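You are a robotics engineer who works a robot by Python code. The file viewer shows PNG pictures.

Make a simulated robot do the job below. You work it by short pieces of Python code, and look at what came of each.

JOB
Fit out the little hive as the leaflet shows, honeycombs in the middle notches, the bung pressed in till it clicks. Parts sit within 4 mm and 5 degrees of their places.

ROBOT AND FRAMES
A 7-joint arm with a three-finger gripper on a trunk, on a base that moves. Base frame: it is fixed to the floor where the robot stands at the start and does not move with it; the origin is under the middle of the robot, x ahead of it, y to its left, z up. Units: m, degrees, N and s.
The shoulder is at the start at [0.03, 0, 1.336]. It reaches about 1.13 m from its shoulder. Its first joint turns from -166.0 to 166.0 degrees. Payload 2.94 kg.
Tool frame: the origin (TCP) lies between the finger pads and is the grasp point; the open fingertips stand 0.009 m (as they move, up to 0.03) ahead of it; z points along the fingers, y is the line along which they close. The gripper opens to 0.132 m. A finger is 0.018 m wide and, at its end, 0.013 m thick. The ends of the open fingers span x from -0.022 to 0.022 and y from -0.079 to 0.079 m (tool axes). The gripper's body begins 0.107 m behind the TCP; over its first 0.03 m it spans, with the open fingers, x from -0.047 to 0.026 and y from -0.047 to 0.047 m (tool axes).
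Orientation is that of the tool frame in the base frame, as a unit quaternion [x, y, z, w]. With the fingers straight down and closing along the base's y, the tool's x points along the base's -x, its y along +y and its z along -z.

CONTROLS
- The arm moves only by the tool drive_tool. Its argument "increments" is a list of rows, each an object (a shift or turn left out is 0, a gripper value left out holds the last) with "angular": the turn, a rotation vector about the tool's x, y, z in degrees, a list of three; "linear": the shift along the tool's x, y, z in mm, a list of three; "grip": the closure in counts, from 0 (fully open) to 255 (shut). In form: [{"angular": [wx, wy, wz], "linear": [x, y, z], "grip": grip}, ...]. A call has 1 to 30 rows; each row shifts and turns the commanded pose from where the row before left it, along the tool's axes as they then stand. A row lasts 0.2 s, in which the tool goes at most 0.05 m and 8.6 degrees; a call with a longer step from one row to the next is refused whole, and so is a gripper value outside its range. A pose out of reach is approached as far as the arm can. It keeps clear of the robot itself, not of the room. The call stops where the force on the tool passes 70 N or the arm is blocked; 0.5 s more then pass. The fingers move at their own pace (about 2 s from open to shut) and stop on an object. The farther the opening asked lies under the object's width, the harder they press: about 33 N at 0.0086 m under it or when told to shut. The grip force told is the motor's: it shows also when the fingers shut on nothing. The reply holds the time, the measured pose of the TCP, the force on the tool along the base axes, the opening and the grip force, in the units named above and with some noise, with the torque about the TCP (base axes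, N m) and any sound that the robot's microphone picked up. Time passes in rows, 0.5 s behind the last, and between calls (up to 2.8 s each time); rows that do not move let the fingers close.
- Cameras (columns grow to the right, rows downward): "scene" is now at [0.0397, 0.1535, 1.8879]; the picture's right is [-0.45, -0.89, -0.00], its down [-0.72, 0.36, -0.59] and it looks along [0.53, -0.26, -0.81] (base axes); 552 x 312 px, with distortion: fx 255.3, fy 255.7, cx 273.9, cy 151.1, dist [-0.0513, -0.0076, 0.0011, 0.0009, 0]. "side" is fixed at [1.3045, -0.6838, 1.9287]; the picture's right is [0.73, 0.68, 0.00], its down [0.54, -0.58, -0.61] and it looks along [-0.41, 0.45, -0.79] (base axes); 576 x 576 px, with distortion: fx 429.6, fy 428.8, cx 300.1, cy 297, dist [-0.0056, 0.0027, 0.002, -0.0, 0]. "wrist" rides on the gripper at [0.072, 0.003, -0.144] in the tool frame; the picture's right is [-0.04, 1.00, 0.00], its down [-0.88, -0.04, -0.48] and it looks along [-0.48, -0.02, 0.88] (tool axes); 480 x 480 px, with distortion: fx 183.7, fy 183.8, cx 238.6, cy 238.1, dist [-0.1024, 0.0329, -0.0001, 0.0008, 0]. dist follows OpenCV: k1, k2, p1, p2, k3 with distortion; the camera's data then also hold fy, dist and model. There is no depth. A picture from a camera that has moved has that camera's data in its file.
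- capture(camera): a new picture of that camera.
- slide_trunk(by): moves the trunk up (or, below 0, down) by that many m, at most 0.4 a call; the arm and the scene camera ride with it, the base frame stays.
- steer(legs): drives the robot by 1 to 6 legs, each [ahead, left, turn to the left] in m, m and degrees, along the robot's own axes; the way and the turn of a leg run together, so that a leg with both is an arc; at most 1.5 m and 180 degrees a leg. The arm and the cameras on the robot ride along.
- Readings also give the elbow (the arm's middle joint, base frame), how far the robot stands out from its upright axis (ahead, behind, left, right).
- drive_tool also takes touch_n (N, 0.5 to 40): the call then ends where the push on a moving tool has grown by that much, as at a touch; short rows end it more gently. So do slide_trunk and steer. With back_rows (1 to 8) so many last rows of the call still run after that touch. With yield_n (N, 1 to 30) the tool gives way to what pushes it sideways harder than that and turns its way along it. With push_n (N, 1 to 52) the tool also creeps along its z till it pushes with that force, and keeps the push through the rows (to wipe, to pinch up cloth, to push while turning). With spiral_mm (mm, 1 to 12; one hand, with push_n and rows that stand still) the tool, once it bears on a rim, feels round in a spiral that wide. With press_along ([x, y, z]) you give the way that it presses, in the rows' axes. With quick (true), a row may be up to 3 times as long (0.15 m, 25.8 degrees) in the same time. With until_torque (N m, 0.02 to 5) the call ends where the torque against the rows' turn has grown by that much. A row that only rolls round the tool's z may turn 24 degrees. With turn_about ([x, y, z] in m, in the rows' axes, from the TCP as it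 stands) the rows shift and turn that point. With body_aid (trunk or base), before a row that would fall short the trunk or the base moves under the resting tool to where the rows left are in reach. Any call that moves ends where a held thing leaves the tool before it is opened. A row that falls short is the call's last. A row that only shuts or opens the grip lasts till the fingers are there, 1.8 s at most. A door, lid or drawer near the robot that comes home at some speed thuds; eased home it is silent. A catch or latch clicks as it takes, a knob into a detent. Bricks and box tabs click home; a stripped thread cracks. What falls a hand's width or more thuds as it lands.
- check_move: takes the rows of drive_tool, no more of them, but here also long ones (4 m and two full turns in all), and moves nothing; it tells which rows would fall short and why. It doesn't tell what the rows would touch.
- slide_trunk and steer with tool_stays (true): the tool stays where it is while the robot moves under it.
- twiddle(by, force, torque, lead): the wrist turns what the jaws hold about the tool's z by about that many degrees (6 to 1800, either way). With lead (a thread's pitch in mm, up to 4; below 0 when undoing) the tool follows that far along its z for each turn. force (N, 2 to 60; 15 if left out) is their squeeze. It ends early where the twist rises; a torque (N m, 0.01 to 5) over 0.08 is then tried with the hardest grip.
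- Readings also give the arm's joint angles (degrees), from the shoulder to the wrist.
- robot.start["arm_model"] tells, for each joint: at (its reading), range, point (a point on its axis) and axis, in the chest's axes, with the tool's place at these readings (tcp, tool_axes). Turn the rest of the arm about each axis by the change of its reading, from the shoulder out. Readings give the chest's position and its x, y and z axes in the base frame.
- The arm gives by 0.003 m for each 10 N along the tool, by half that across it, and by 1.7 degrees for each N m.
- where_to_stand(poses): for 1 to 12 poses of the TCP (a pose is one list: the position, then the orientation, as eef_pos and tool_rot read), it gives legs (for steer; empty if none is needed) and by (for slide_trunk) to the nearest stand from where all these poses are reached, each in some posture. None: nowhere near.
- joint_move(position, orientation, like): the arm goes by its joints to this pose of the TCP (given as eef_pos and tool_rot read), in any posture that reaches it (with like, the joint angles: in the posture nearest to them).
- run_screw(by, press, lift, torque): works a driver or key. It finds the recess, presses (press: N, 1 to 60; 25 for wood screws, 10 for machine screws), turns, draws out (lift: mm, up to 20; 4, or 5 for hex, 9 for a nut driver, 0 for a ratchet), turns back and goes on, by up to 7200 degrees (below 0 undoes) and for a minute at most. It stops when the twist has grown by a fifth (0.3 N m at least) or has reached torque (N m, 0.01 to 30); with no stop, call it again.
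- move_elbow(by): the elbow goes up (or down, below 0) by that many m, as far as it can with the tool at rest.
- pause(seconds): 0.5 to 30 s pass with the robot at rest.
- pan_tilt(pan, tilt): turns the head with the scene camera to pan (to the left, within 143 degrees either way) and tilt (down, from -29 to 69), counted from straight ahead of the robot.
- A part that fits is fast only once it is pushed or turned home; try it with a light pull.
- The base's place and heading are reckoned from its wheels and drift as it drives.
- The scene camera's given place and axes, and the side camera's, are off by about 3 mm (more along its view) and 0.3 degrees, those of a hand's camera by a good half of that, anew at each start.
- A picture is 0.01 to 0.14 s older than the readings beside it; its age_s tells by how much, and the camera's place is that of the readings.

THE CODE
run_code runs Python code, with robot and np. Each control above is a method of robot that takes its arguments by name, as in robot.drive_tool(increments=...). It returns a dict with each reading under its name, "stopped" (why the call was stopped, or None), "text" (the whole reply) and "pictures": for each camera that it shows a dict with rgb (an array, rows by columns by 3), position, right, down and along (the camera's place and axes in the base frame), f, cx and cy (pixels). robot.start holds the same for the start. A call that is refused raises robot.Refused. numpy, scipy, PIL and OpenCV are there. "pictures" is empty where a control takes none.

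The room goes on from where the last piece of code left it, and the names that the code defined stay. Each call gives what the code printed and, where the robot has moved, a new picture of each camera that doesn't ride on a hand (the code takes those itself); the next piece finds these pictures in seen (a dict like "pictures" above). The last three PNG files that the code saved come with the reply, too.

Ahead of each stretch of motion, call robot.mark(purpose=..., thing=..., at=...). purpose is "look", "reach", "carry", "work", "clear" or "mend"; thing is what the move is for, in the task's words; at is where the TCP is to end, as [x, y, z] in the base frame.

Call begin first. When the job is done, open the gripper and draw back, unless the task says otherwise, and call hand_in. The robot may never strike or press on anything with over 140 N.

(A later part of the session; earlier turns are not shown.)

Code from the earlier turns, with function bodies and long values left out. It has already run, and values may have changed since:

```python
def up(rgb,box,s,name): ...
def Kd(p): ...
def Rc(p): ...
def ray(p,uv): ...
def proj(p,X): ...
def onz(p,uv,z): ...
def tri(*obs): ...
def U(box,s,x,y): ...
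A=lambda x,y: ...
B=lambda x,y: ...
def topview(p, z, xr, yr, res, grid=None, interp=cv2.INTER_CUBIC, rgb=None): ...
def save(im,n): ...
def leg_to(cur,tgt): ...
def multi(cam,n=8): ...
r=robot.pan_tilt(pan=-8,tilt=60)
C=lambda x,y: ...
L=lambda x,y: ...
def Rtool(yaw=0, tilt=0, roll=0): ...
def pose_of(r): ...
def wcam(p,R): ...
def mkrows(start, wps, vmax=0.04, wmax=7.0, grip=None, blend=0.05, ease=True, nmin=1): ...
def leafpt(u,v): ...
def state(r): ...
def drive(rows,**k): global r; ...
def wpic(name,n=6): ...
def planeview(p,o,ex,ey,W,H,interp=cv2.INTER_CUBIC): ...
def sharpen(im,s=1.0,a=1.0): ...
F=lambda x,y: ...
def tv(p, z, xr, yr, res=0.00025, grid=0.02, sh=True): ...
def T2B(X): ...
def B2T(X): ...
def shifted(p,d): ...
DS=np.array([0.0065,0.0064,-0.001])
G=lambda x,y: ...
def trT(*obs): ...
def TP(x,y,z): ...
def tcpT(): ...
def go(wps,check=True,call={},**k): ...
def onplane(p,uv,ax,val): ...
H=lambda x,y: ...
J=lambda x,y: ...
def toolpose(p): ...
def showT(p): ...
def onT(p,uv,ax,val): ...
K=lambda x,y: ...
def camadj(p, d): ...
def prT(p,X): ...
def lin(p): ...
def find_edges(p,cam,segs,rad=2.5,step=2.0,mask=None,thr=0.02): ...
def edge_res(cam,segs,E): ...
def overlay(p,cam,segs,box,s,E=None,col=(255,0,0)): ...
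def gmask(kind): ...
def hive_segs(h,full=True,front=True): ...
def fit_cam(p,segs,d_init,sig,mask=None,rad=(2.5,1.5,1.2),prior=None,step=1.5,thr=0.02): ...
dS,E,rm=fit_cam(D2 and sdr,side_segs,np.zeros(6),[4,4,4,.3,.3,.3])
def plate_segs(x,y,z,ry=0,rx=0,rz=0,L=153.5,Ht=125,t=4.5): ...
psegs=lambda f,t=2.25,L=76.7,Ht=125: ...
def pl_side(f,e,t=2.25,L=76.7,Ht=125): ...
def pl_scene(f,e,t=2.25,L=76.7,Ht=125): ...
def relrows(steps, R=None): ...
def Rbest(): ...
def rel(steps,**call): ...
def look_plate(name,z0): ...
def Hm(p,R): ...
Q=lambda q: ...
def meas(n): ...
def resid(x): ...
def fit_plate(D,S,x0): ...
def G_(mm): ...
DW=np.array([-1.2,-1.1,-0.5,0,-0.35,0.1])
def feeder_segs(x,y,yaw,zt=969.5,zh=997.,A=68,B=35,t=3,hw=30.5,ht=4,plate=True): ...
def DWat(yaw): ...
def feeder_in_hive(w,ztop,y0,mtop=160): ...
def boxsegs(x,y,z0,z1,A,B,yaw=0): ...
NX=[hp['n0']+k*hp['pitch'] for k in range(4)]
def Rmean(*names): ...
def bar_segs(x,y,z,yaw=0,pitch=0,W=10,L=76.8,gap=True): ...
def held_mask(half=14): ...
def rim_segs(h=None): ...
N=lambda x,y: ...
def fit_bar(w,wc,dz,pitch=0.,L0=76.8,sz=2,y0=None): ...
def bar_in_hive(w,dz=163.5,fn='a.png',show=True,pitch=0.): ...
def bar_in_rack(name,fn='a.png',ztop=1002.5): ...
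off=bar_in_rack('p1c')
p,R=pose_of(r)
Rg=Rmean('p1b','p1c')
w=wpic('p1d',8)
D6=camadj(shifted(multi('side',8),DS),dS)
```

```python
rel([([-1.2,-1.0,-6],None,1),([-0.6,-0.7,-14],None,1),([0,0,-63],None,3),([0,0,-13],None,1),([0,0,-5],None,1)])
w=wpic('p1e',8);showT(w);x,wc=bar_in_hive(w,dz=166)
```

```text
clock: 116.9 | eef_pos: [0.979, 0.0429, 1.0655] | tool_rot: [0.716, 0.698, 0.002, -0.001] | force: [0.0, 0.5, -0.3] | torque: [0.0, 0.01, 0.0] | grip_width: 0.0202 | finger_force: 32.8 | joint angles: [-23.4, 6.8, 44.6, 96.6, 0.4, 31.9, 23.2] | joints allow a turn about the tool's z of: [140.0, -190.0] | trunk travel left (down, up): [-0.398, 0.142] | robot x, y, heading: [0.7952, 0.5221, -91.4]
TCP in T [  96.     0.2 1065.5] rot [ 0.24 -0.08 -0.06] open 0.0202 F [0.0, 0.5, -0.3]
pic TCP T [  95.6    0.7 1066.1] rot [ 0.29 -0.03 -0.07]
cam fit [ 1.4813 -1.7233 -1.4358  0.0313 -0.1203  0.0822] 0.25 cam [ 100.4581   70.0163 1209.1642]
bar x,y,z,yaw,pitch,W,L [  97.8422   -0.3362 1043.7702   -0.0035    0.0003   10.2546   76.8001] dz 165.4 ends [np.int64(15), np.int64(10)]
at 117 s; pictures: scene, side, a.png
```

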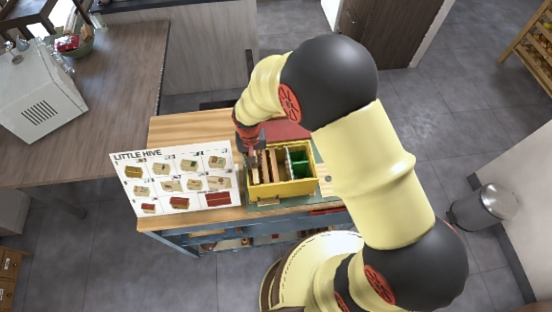

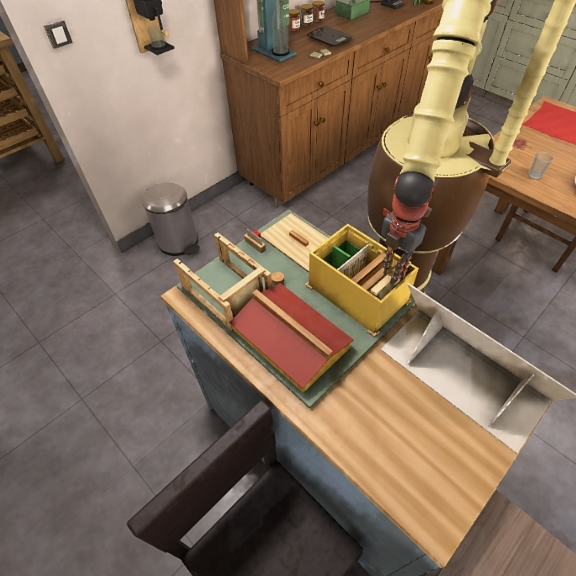

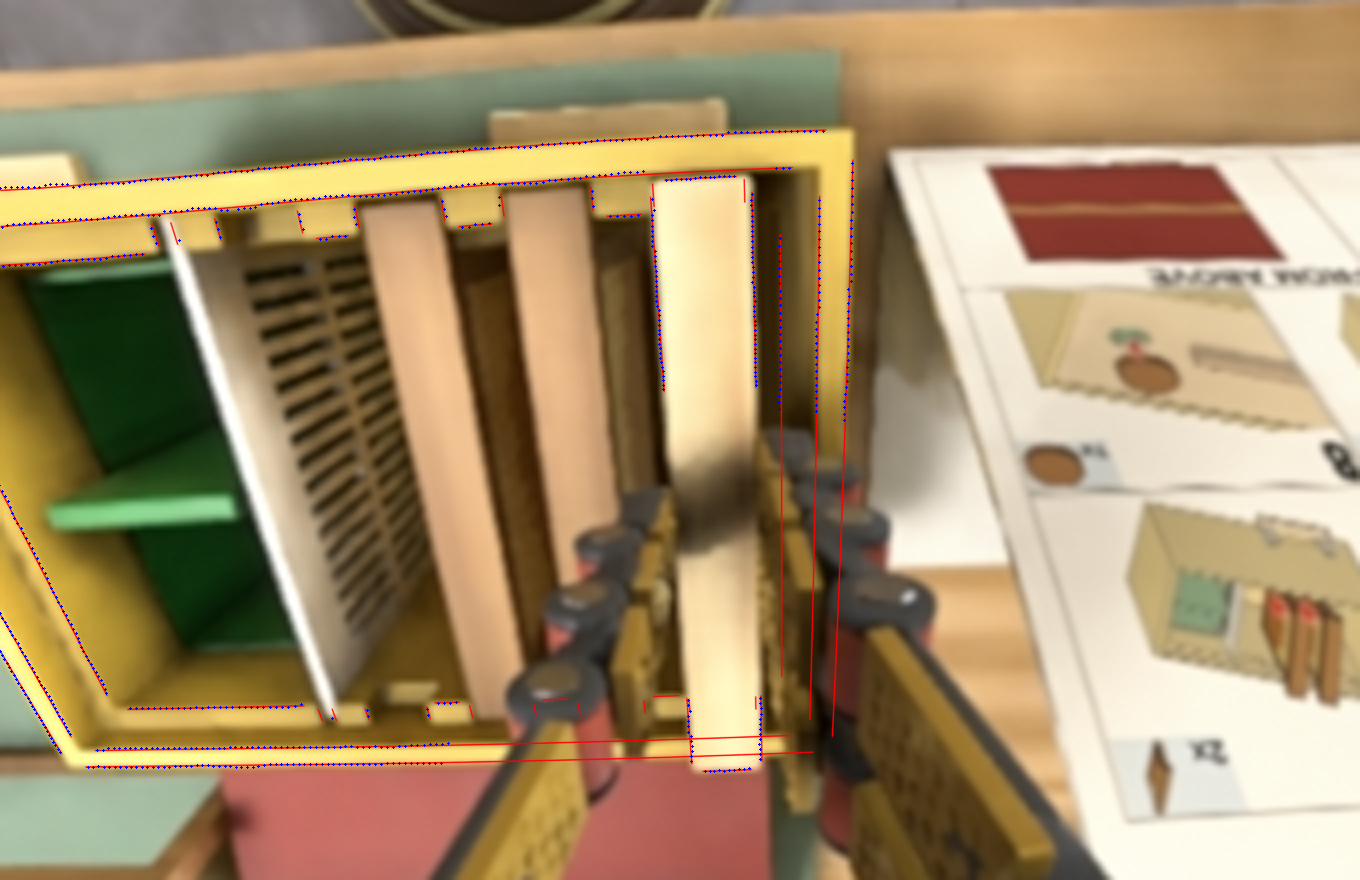

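```python
rel([([-0.9,0.2,-2],None,1),([0,0,-9],None,3),([0,0,-21],None,14)],touch_n=3)
w=wpic('p1f',8);showT(w);x,wc=bar_in_hive(w,dz=166)
save(tv(wc,1.0148,(-0.04,0.16),(-0.1,0.1),0.00017),'b.png')
D6=camadj(shifted(multi('side',8),DS),dS);up(sharpen(D6['rgb']),(345,225,435,315),11,'c.png')
```

```text
clock: 119.3 | eef_pos: [0.9774, 0.044, 1.0499] | tool_rot: [0.716, 0.698, 0.002, -0.001] | force: [0.2, -0.2, -0.5] | torque: [0.02, 0.0, -0.01] | grip_width: 0.0202 | finger_force: 32.9 | joint angles: [-23.2, 8.0, 45.5, 96.4, 0.4, 30.1, 23.0] | joints allow a turn about the tool's z of: [140.0, -190.0] | trunk travel left (down, up): [-0.399, 0.141] | robot x, y, heading: [0.7952, 0.5221, -91.4] | stopped in row 9: the force on the tool changed by as much as was asked; the commanded pose now lies on the row's line, as far along as the tool got
TCP in T [  94.4    1.3 1049.9] rot [ 0.24 -0.08 -0.06] open 0.0202 F [0.2, -0.2, -0.5]
pic TCP T [  93.8    1.3 1050. ] rot [ 0.25 -0.09  0.01]
cam fit [ 0.3747 -0.7995 -1.1479  0.0839 -0.1256  0.0054] 0.27 cam [  97.335    71.591  1193.2521]
bar x,y,z,yaw,pitch,W,L [  94.8418    0.7216 1026.3099   -0.0401    0.0003   10.3269   76.798 ] dz 166.9 ends [np.int64(15), np.int64(10)]
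at 119 s; pictures: scene, side, a.png, b.png, c.png
```

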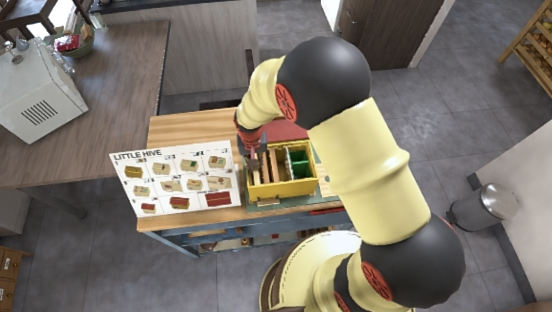

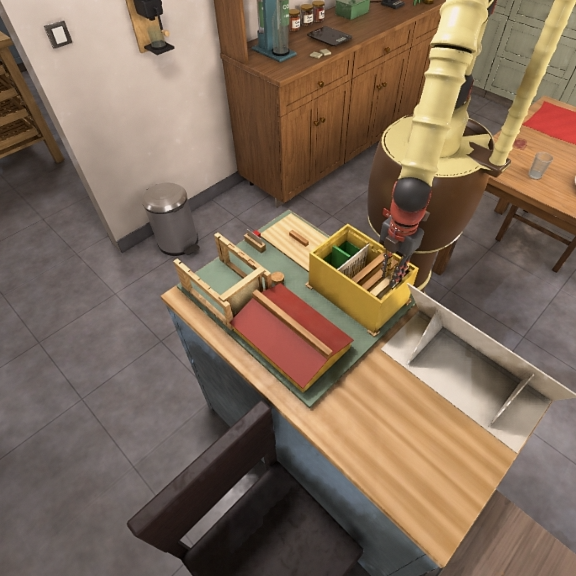

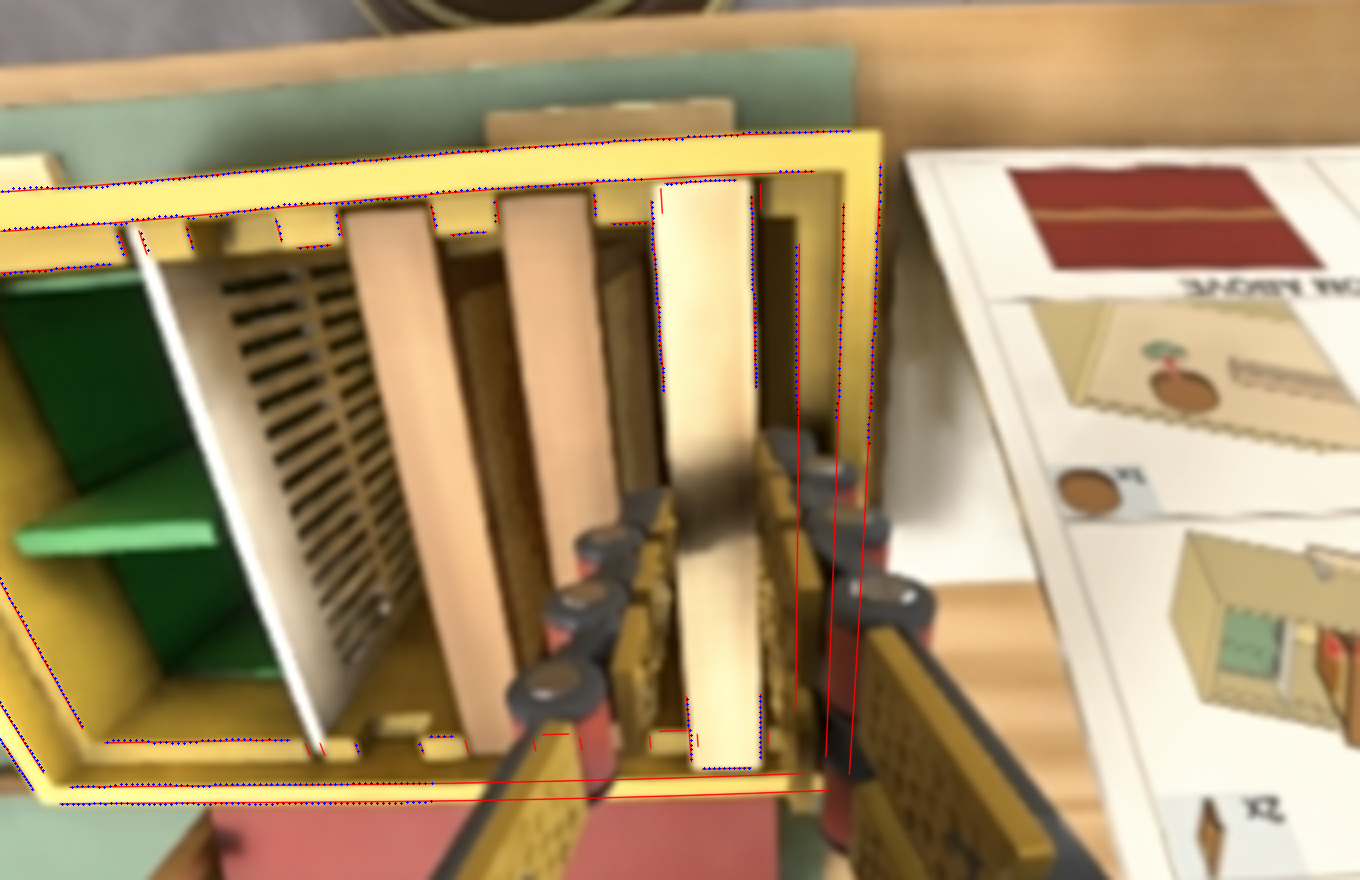

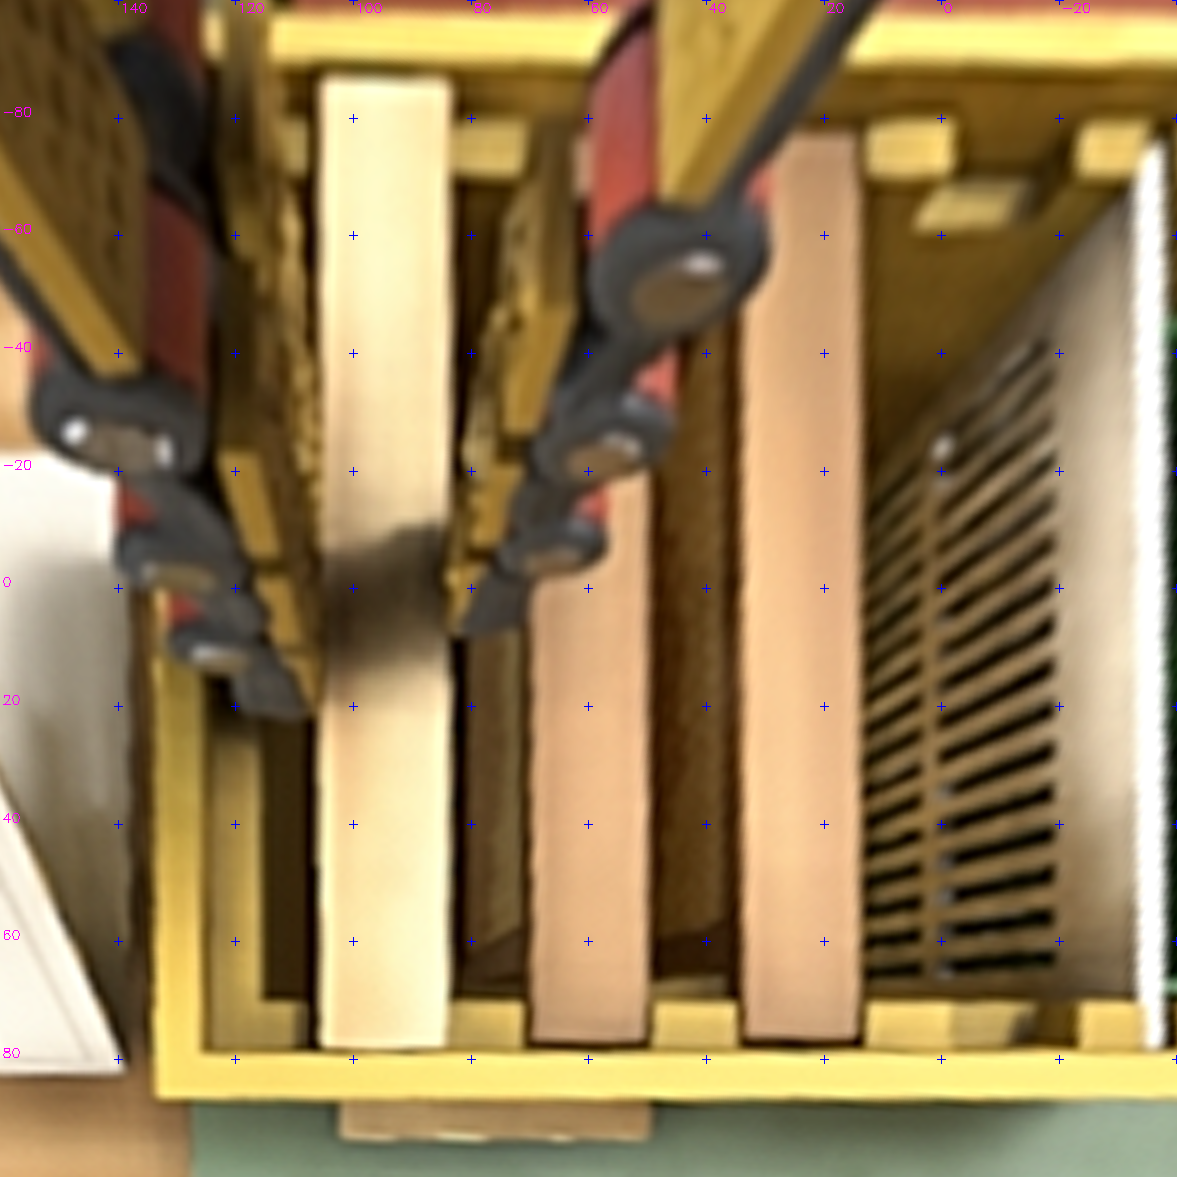

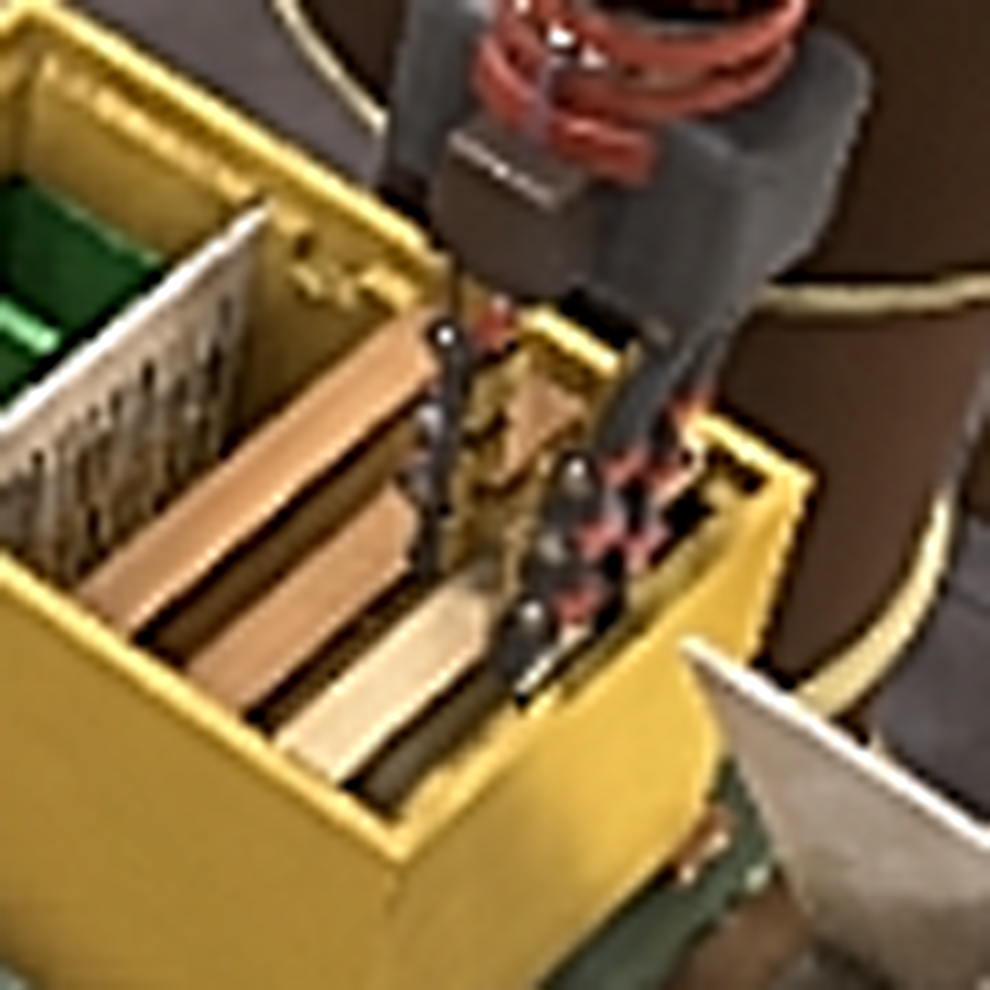

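```python
rel([([0.8,-0.2,1.0],None,1),([1.1,-0.3,0],None,1),([0,0,0],None,1),([0,0,-12],None,10)],touch_n=3)
w=wpic('p1g',8);showT(w);x,wc=bar_in_hive(w,dz=166,show=False)
save(tv(wc,1.0148,(-0.04,0.16),(-0.1,0.1),0.00017),'b.png')
```

```text
clock: 122.3 | eef_pos: [0.9786, 0.0426, 1.0437] | tool_rot: [0.716, 0.698, 0.002, -0.001] | force: [0.1, 0.0, -0.6] | torque: [0.0, -0.02, 0.01] | grip_width: 0.0202 | finger_force: 33.0 | joint angles: [-23.4, 8.8, 45.7, 95.9, 0.3, 29.5, 23.2] | joints allow a turn about the tool's z of: [140.0, -190.0] | trunk travel left (down, up): [-0.399, 0.141] | robot x, y, heading: [0.7952, 0.5221, -91.4] | stopped in row 12: the force on the tool changed by as much as was asked; the commanded pose now lies on the row's line, as far along as the tool got
TCP in T [  95.6   -0.1 1043.7] rot [ 0.24 -0.08 -0.06] open 0.0202 F [0.1, 0.0, -0.6]
pic TCP T [  94.7    0.7 1042.6] rot [ 0.25 -0.05 -0.1 ]
cam fit [ 1.5931 -0.978  -0.2195  0.0581 -0.1645  0.1026] 0.25 cam [  99.6677   70.8396 1186.7805]
bar x,y,z,yaw,pitch,W,L [  97.0853    0.1236 1021.0973   -0.0694    0.0002   10.1261   76.8   ] dz 165.7 ends [np.int64(14), np.int64(10)]
at 122 s; pictures: scene, side, b.png
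```

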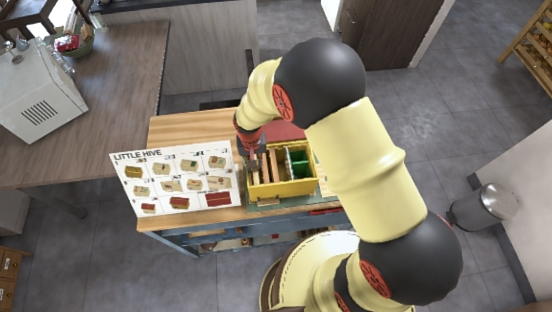

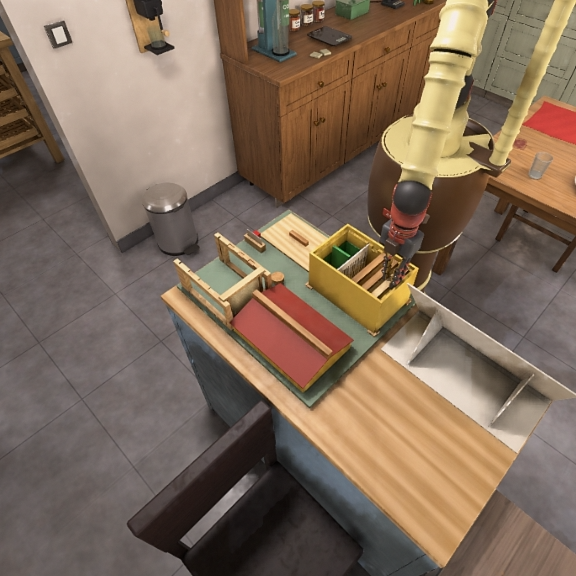

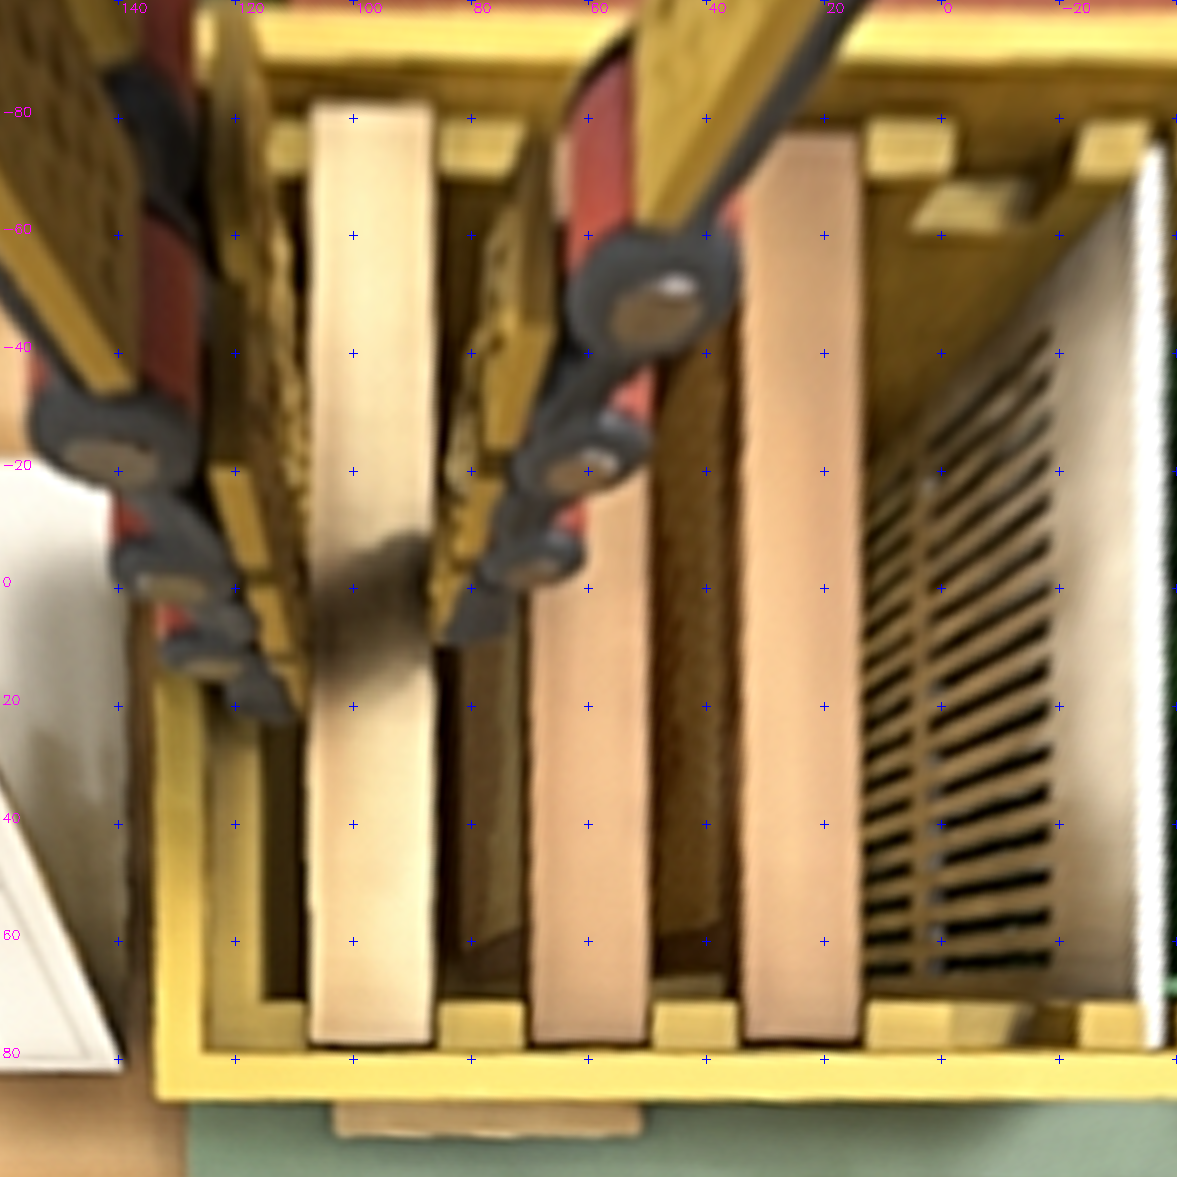

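```python
robot.mark(purpose='clear',thing='first pale frame',at=[float(v) for v in TP(96,0,1095)])
drive([{'grip':209}]);tcpT()
w=wpic('p1h',8);x,wc=bar_in_hive(w,dz=172,show=False)
save(tv(wc,1.0148,(-0.04,0.16),(-0.1,0.1),0.00017),'b.png')
```

```text
clock: 123.1 | eef_pos: [0.9783, 0.0426, 1.044] | tool_rot: [0.716, 0.698, 0.001, -0.002] | force: [-1.8, 0.1, 1.7] | mean force: [-0.98, 0.53, 1.65] | torque: [-0.03, -0.01, 0.0] | grip_width: 0.024 | finger_force: 0.1 | joint angles: [-23.4, 8.8, 45.7, 95.8, 0.3, 29.6, 23.3] | joints allow a turn about the tool's z of: [140.0, -190.0] | trunk travel left (down, up): [-0.399, 0.141] | robot x, y, heading: [0.7952, 0.5221, -91.4]
TCP in T [  95.3   -0.1 1044. ] rot [ 0.24  0.08 -0.06] open 0.024 F [-1.8, 0.1, 1.7]
cam fit [ 1.7224 -0.9029 -0.4498  0.0433 -0.1262  0.117 ] 0.26 cam [  99.6994   70.8123 1186.9502]
bar x,y,z,yaw,pitch,W,L [  96.4752    0.0543 1015.6416   -0.4256    0.0004   10.1846   76.8003] dz 171.3 ends [np.int64(14), np.int64(9)]
at 123 s; pictures: scene, side, b.png
```

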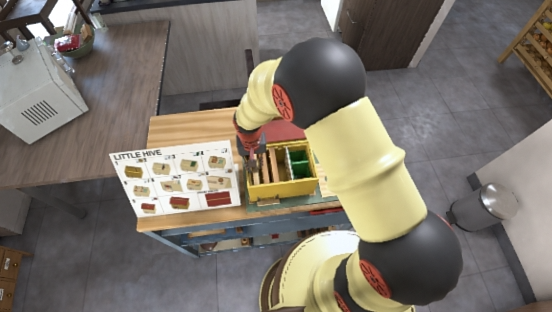

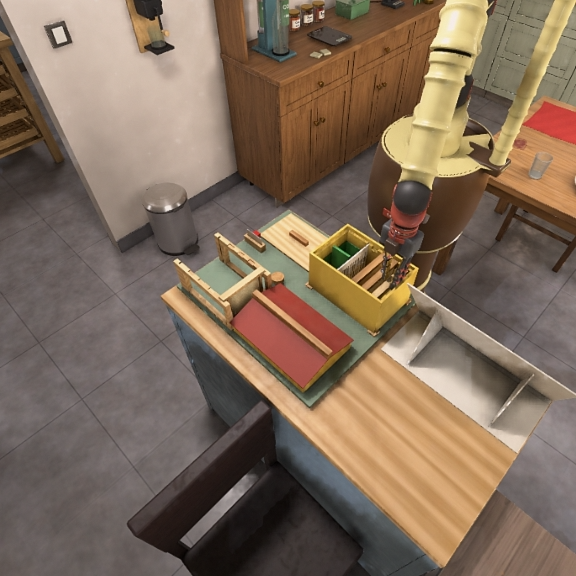

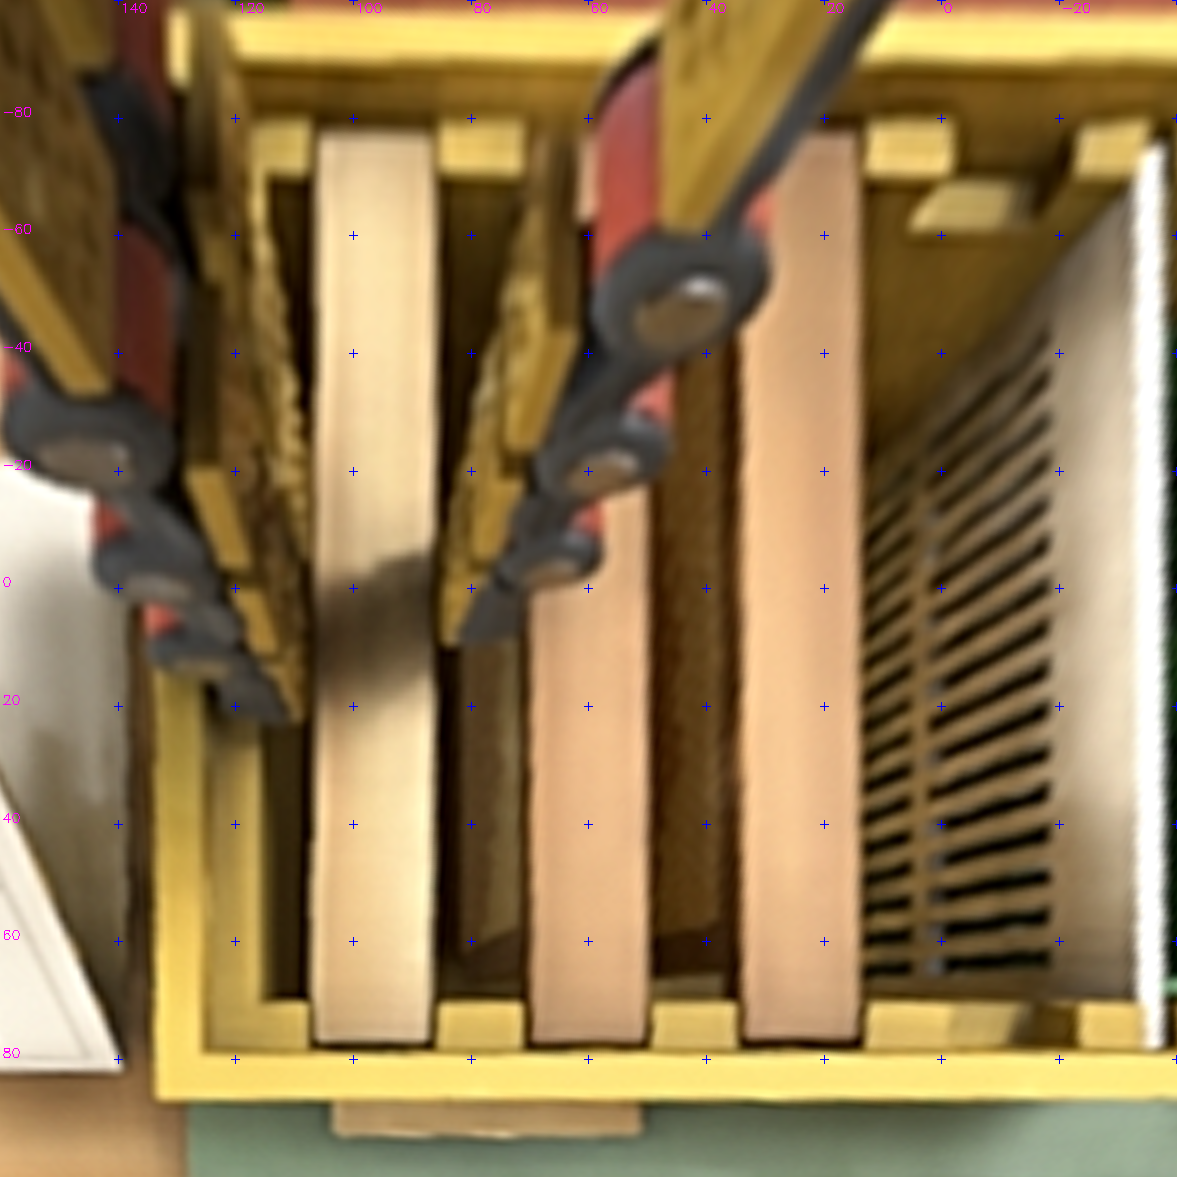

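```python
robot.mark(purpose='reach',thing='second pale frame',at=[float(v) for v in TP(-202,-279,1024)])
p,R=pose_of(r)
go([(p+[0,0,0.02],R),(p+[0,0,0.05],R),(TP(-202.5,-279,1052),Rtool(0))],blend=[0,0.02],grip=(G_(32),4))
off=bar_in_rack('p2a')
```

```text
clock: 127.0 | eef_pos: [0.6744, -0.229, 1.0492] | tool_rot: [0.715, 0.699, -0.001, 0.003] | force: [-0.9, 0.3, 0.5] | torque: [-0.03, -0.05, 0.01] | grip_width: 0.0321 | finger_force: 0.0 | joint angles: [8.4, 41.2, 28.1, 58.5, 0.4, 51.6, -8.6] | joints allow a turn about the tool's z of: [180.0, -160.0] | trunk travel left (down, up): [-0.399, 0.141] | robot x, y, heading: [0.7952, 0.5221, -91.4]
TCP in T [-201.8 -279.  1049.2] rot [-0.33 -0.16  0.1 ] open 0.0321 F [-0.9, 0.3, 0.5]
pic TCP T [-202.3 -279.4 1049.1] rot [-0.15 -0.18  0.03]
bar x,y,z,yaw,pitch,W,L [-201.6918 -279.6705 1003.0508    0.0486    0.        9.9375   76.8017] dz 189.5 ends [np.int64(12), np.int64(8)]
offset to go [0.0823 0.4924]
at 127 s; pictures: scene, side, a.png
```

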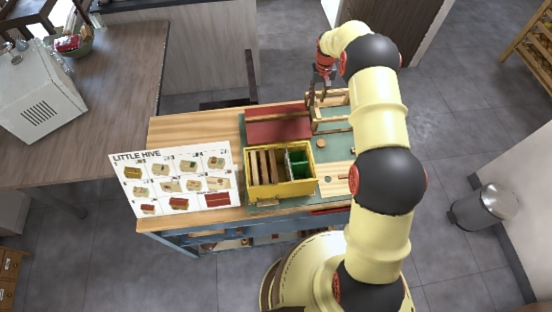

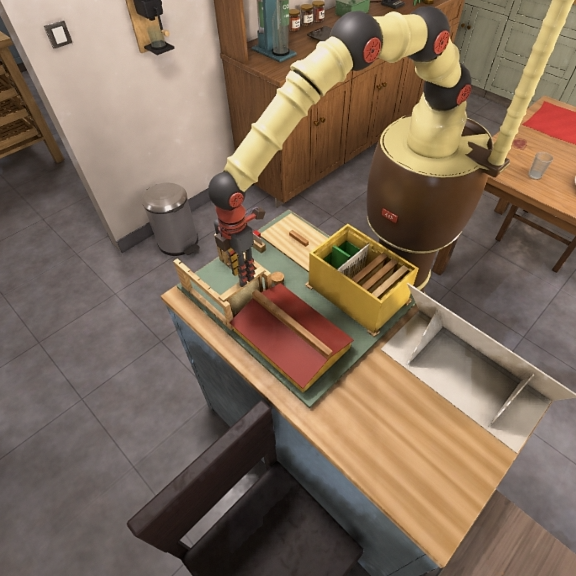

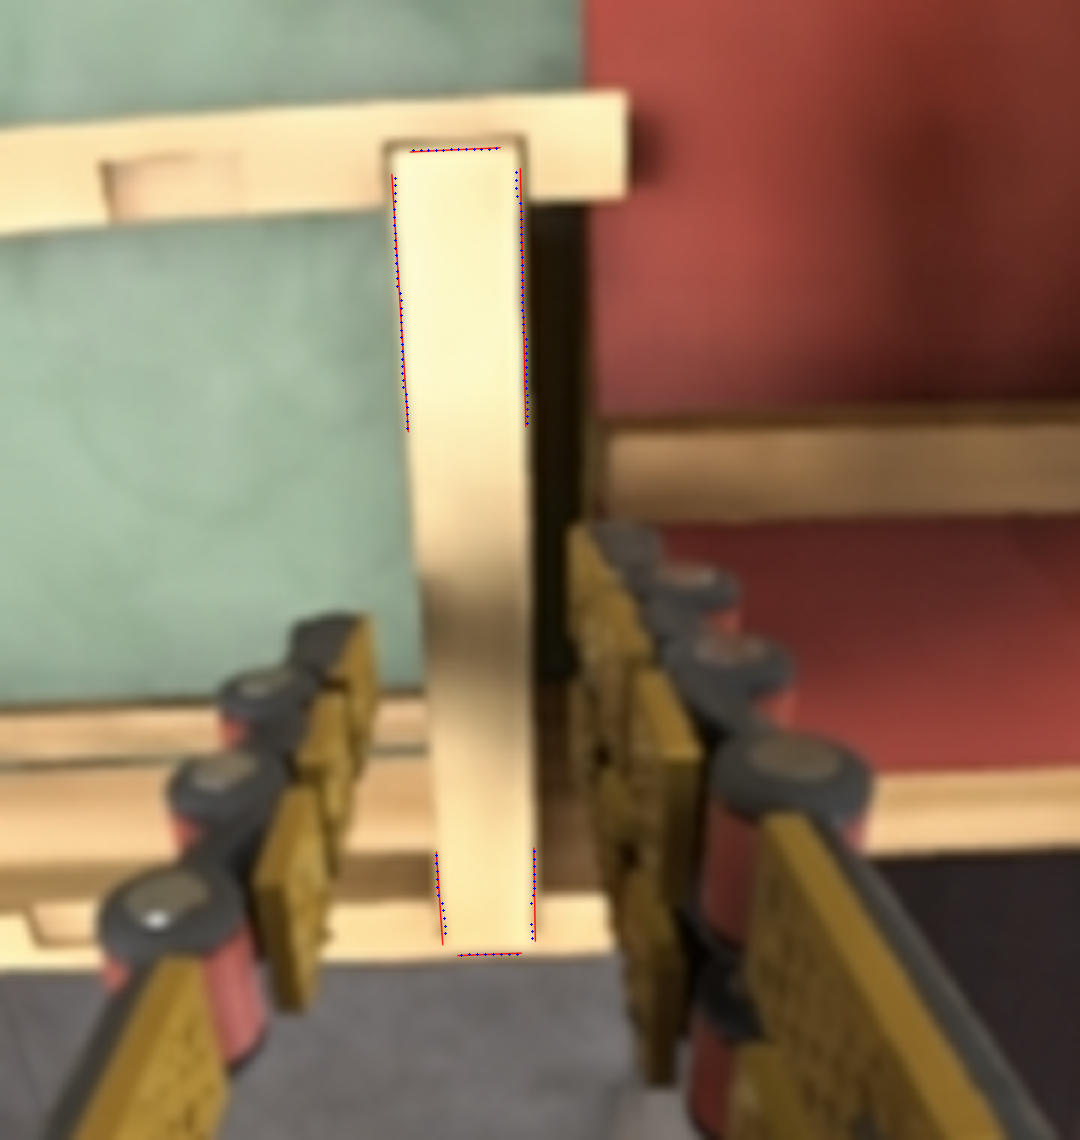

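```python
rel([([0,0.3,-14],None,2),([0,0,-11.7],None,2)])
off=bar_in_rack('p2b',None);assert abs(off[0])<2
drive([{'grip':G_(10)}]);tcpT();assert 0.018<r['grip_width']<0.022
off=bar_in_rack('p2c',None)
robot.mark(purpose='carry',thing='second pale frame into the notch beside the grid',at=[float(v) for v in TP(NX[0],0.5,1043)])
p,R=pose_of(r);Rg=Rmean('p2b','p2c')
go([(p+[0,0,0.165],Rg),(TP(NX[0],0.5,1189),Rg),(TP(NX[0],0.5,1170),Rg)],blend=[0.03,0.015],vmax=0.035)
w=wpic('p2d',8);showT(w);x,wc=bar_in_hive(w,dz=166)
```

```text
clock: 128.4 | eef_pos: [0.6742, -0.2292, 1.0258] | tool_rot: [0.715, 0.699, -0.001, 0.003] | force: [0.2, -0.1, -0.3] | torque: [0.0, 0.02, -0.01] | grip_width: 0.0321 | finger_force: 0.0 | joint angles: [8.4, 42.9, 28.7, 57.9, 0.4, 49.8, -8.6] | joints allow a turn about the tool's z of: [180.0, -160.0] | trunk travel left (down, up): [-0.399, 0.141] | robot x, y, heading: [0.7952, 0.5221, -91.4]
TCP in T [-202.  -279.2 1025.8] rot [-0.33 -0.16  0.1 ] open 0.0321 F [0.2, -0.1, -0.3]
pic TCP T [-202.5 -279.4 1024.9] rot [-0.24 -0.2  -0.07]
bar x,y,z,yaw,pitch,W,L [-202.8356 -279.7702 1002.3339   -0.062     0.0003    9.9      76.8008] dz 165.9 ends [np.int64(14), np.int64(9)]
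offset to go [-0.9083  0.4162]
clock: 129.6 | eef_pos: [0.6747, -0.2288, 1.0261] | tool_rot: [0.716, 0.698, 0.0, 0.003] | force: [1.0, 0.9, 2.6] | mean force: [-0.01, 0.2, 0.83] | torque: [0.02, -0.03, -0.01] | grip_width: 0.0101 | finger_force: 0.1 | joint angles: [8.4, 43.1, 28.6, 57.8, 0.4, 50.1, -8.6] | joints allow a turn about the tool's z of: [180.0, -160.0] | trunk travel left (down, up): [-0.399, 0.141] | robot x, y, heading: [0.7952, 0.5221, -91.4]
TCP in T [-201.5 -278.8 1026.1] rot [-0.25 -0.24 -0.06] open 0.0101 F [1.0, 0.9, 2.6]
Traceback (most recent call last):
  File "code63", line 4, in <module>
    drive([{'grip':G_(10)}]);tcpT();assert 0.018<r['grip_width']<0.022
                                           ^^^^^^^^^^^^^^^^^^^^^^^^^^^
AssertionError
at 130 s; pictures: scene, side
```

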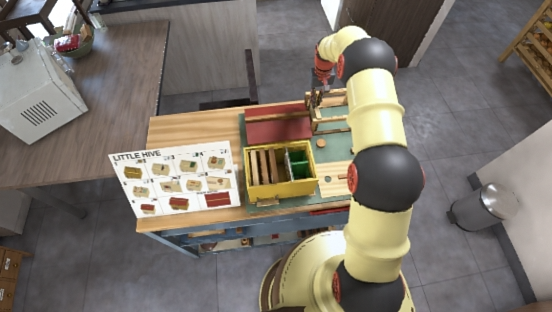

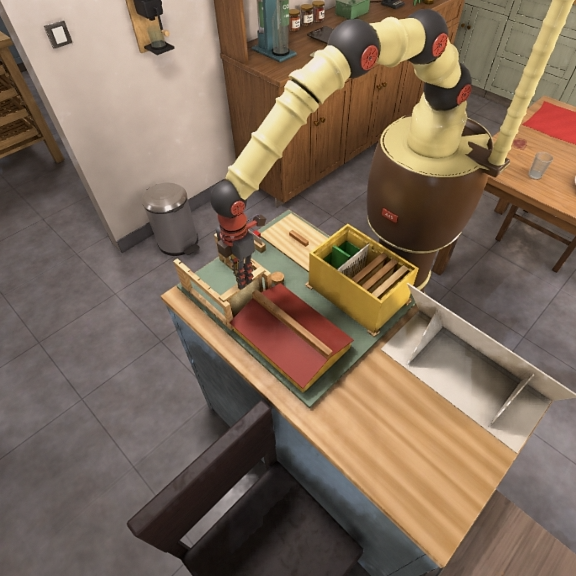

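```python
off=bar_in_rack('p2c')
D6=camadj(shifted(multi('side',8),DS),dS);up(sharpen(D6['rgb']),(205,235,285,325),11,'c.png')
```

```text
pic TCP T [-202.7 -279.4 1027.8] rot [-0.12 -0.14 -0.02]
bar x,y,z,yaw,pitch,W,L [-202.5841 -280.0318 1003.4437    0.2734    0.0003    9.9297   76.8018] dz 167.9 ends [np.int64(14), np.int64(9)]
offset to go [-0.4593  0.1577]
at 130 s; pictures: a.png, c.png
```

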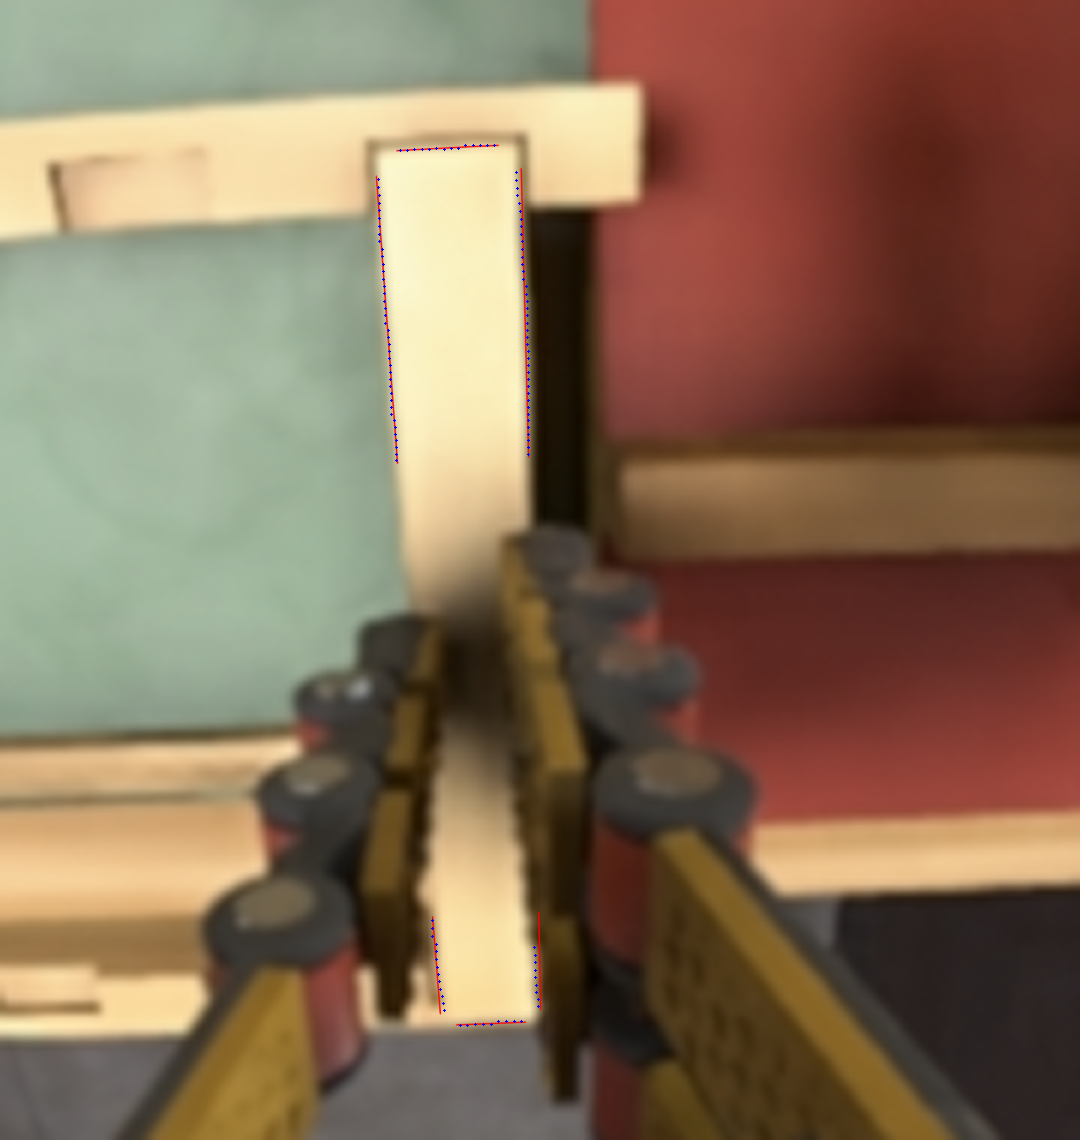

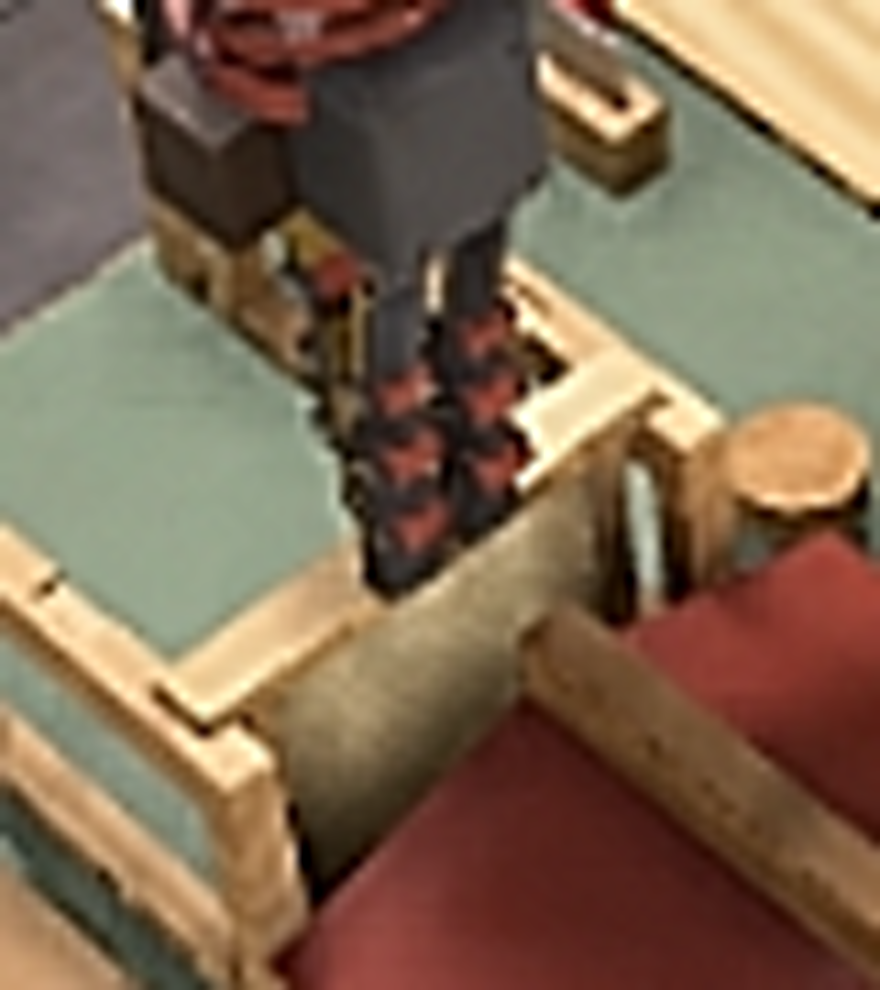

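```python
robot.mark(purpose='mend',thing='second pale frame',at=[float(v) for v in TP(-202.5,-279,1022)])
drive([{'grip':G_(30)}])
rel([([-0.4,0,-4.3],None,2)])
off=bar_in_rack('p2b',None);assert abs(off[0])<2
```

```text
clock: 130.8 | eef_pos: [0.6752, -0.2295, 1.0246] | tool_rot: [0.716, 0.698, 0.0, 0.003] | force: [0.8, -0.1, 0.3] | mean force: [-0.02, -0.06, 1.83] | torque: [0.0, 0.02, -0.03] | grip_width: 0.03 | finger_force: 0.1 | joint angles: [8.4, 43.1, 28.6, 57.7, 0.4, 50.1, -8.5] | joints allow a turn about the tool's z of: [180.0, -160.0] | trunk travel left (down, up): [-0.399, 0.141] | robot x, y, heading: [0.7952, 0.5221, -91.4]
clock: 131.9 | eef_pos: [0.6752, -0.2292, 1.022] | tool_rot: [0.716, 0.698, 0.0, 0.003] | force: [-0.2, 0.7, -0.4] | torque: [0.01, -0.01, 0.01] | grip_width: 0.03 | finger_force: 0.1 | joint angles: [8.4, 43.4, 28.7, 57.6, 0.4, 49.8, -8.6] | joints allow a turn about the tool's z of: [180.0, -160.0] | trunk travel left (down, up): [-0.399, 0.141] | robot x, y, heading: [0.7952, 0.5221, -91.4]
TCP in T [-201.  -279.2 1022. ] rot [-0.25 -0.24 -0.06] open 0.03 F [-0.2, 0.7, -0.4]
pic TCP T [-202.5 -279.1 1021.5] rot [-0.15 -0.23 -0.04]
bar x,y,z,yaw,pitch,W,L [-202.3803 -279.5199 1002.6878    0.1837    0.0002    9.987    76.8009] dz 162.2 ends [np.int64(14), np.int64(9)]
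offset to go [-0.4034  0.3309]
at 132 s; pictures: scene, side
```

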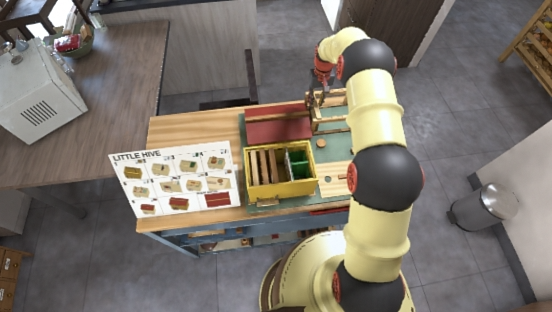

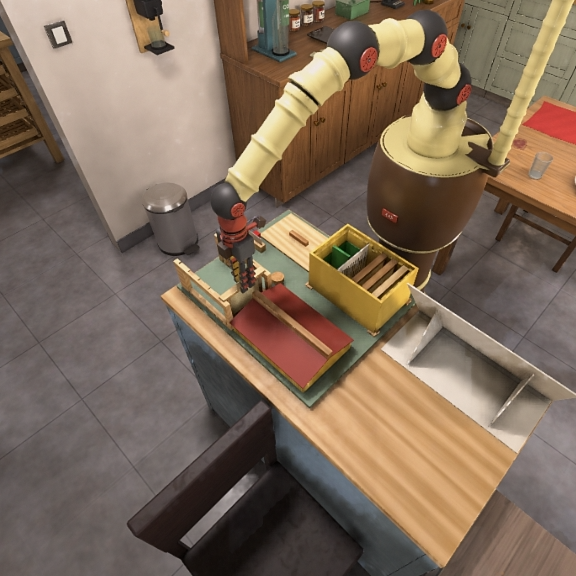

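```python
drive([{'grip':G_(10)}]);tcpT();assert 0.018<r['grip_width']<0.022
off=bar_in_rack('p2c',None)
robot.mark(purpose='carry',thing='second pale frame into the notch beside the grid',at=[float(v) for v in TP(NX[0],0.5,1042)])
p,R=pose_of(r);Rg=Rmean('p2b','p2c')
go([(p+[0,0,0.165],Rg),(TP(NX[0],0.5,1187),Rg),(TP(NX[0],0.5,1168),Rg)],blend=[0.03,0.015],vmax=0.035)
w=wpic('p2d',8);showT(w);x,wc=bar_in_hive(w,dz=163.5)
```

```text
clock: 133.4 | eef_pos: [0.6754, -0.2293, 1.0209] | tool_rot: [0.716, 0.698, 0.001, 0.002] | force: [-1.0, 1.1, -0.1] | mean force: [0.07, -0.14, 0.09] | torque: [0.01, 0.0, 0.04] | grip_width: 0.0199 | finger_force: 30.8 | joint angles: [8.3, 43.6, 28.6, 57.5, 0.4, 50.0, -8.5] | joints allow a turn about the tool's z of: [180.0, -160.0] | trunk travel left (down, up): [-0.399, 0.141] | robot x, y, heading: [0.7952, 0.5221, -91.4]
TCP in T [-200.8 -279.3 1020.9] rot [-0.08 -0.24 -0.06] open 0.0199 F [-1.0, 1.1, -0.1]
pic TCP T [-201.7 -280.8 1020.9] rot [ 0.02 -0.23  0.09]
bar x,y,z,yaw,pitch,W,L [-201.3068 -280.8271 1001.7616    0.1777    0.0002   10.0277   76.7996] dz 162.8 ends [np.int64(14), np.int64(10)]
offset to go [-0.1913  0.8039]
clock: 137.9 | eef_pos: [0.8685, 0.0464, 1.167] | tool_rot: [0.715, 0.699, 0.002, 0.001] | force: [-0.2, 0.1, -1.1] | torque: [0.0, 0.03, -0.01] | grip_width: 0.0199 | finger_force: 30.4 | joint angles: [-10.4, -4.9, 39.4, 103.9, 0.3, 41.3, 10.2] | joints allow a turn about the tool's z of: [160.0, -180.0] | trunk travel left (down, up): [-0.399, 0.141] | robot x, y, heading: [0.7952, 0.5221, -91.4]
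TCP in T [ -14.5    1.  1167. ] rot [ 0.08 -0.24  0.1 ] open 0.0199 F [-0.2, 0.1, -1.1]
pic TCP T [ -14.5   -0.2 1167.2] rot [ 0.02 -0.23 -0.03]
cam fit [-0.8121 -0.9396  0.3344  0.1009 -0.2021  0.1637] 0.25 cam [ -12.5634   70.5947 1311.7344]
bar x,y,z,yaw,pitch,W,L [ -14.3939    0.0271 1147.7268    0.2077    0.0006   10.3151   76.7985] dz 164.0 ends [np.int64(15), np.int64(10)]
at 138 s; pictures: scene, side, a.png
```

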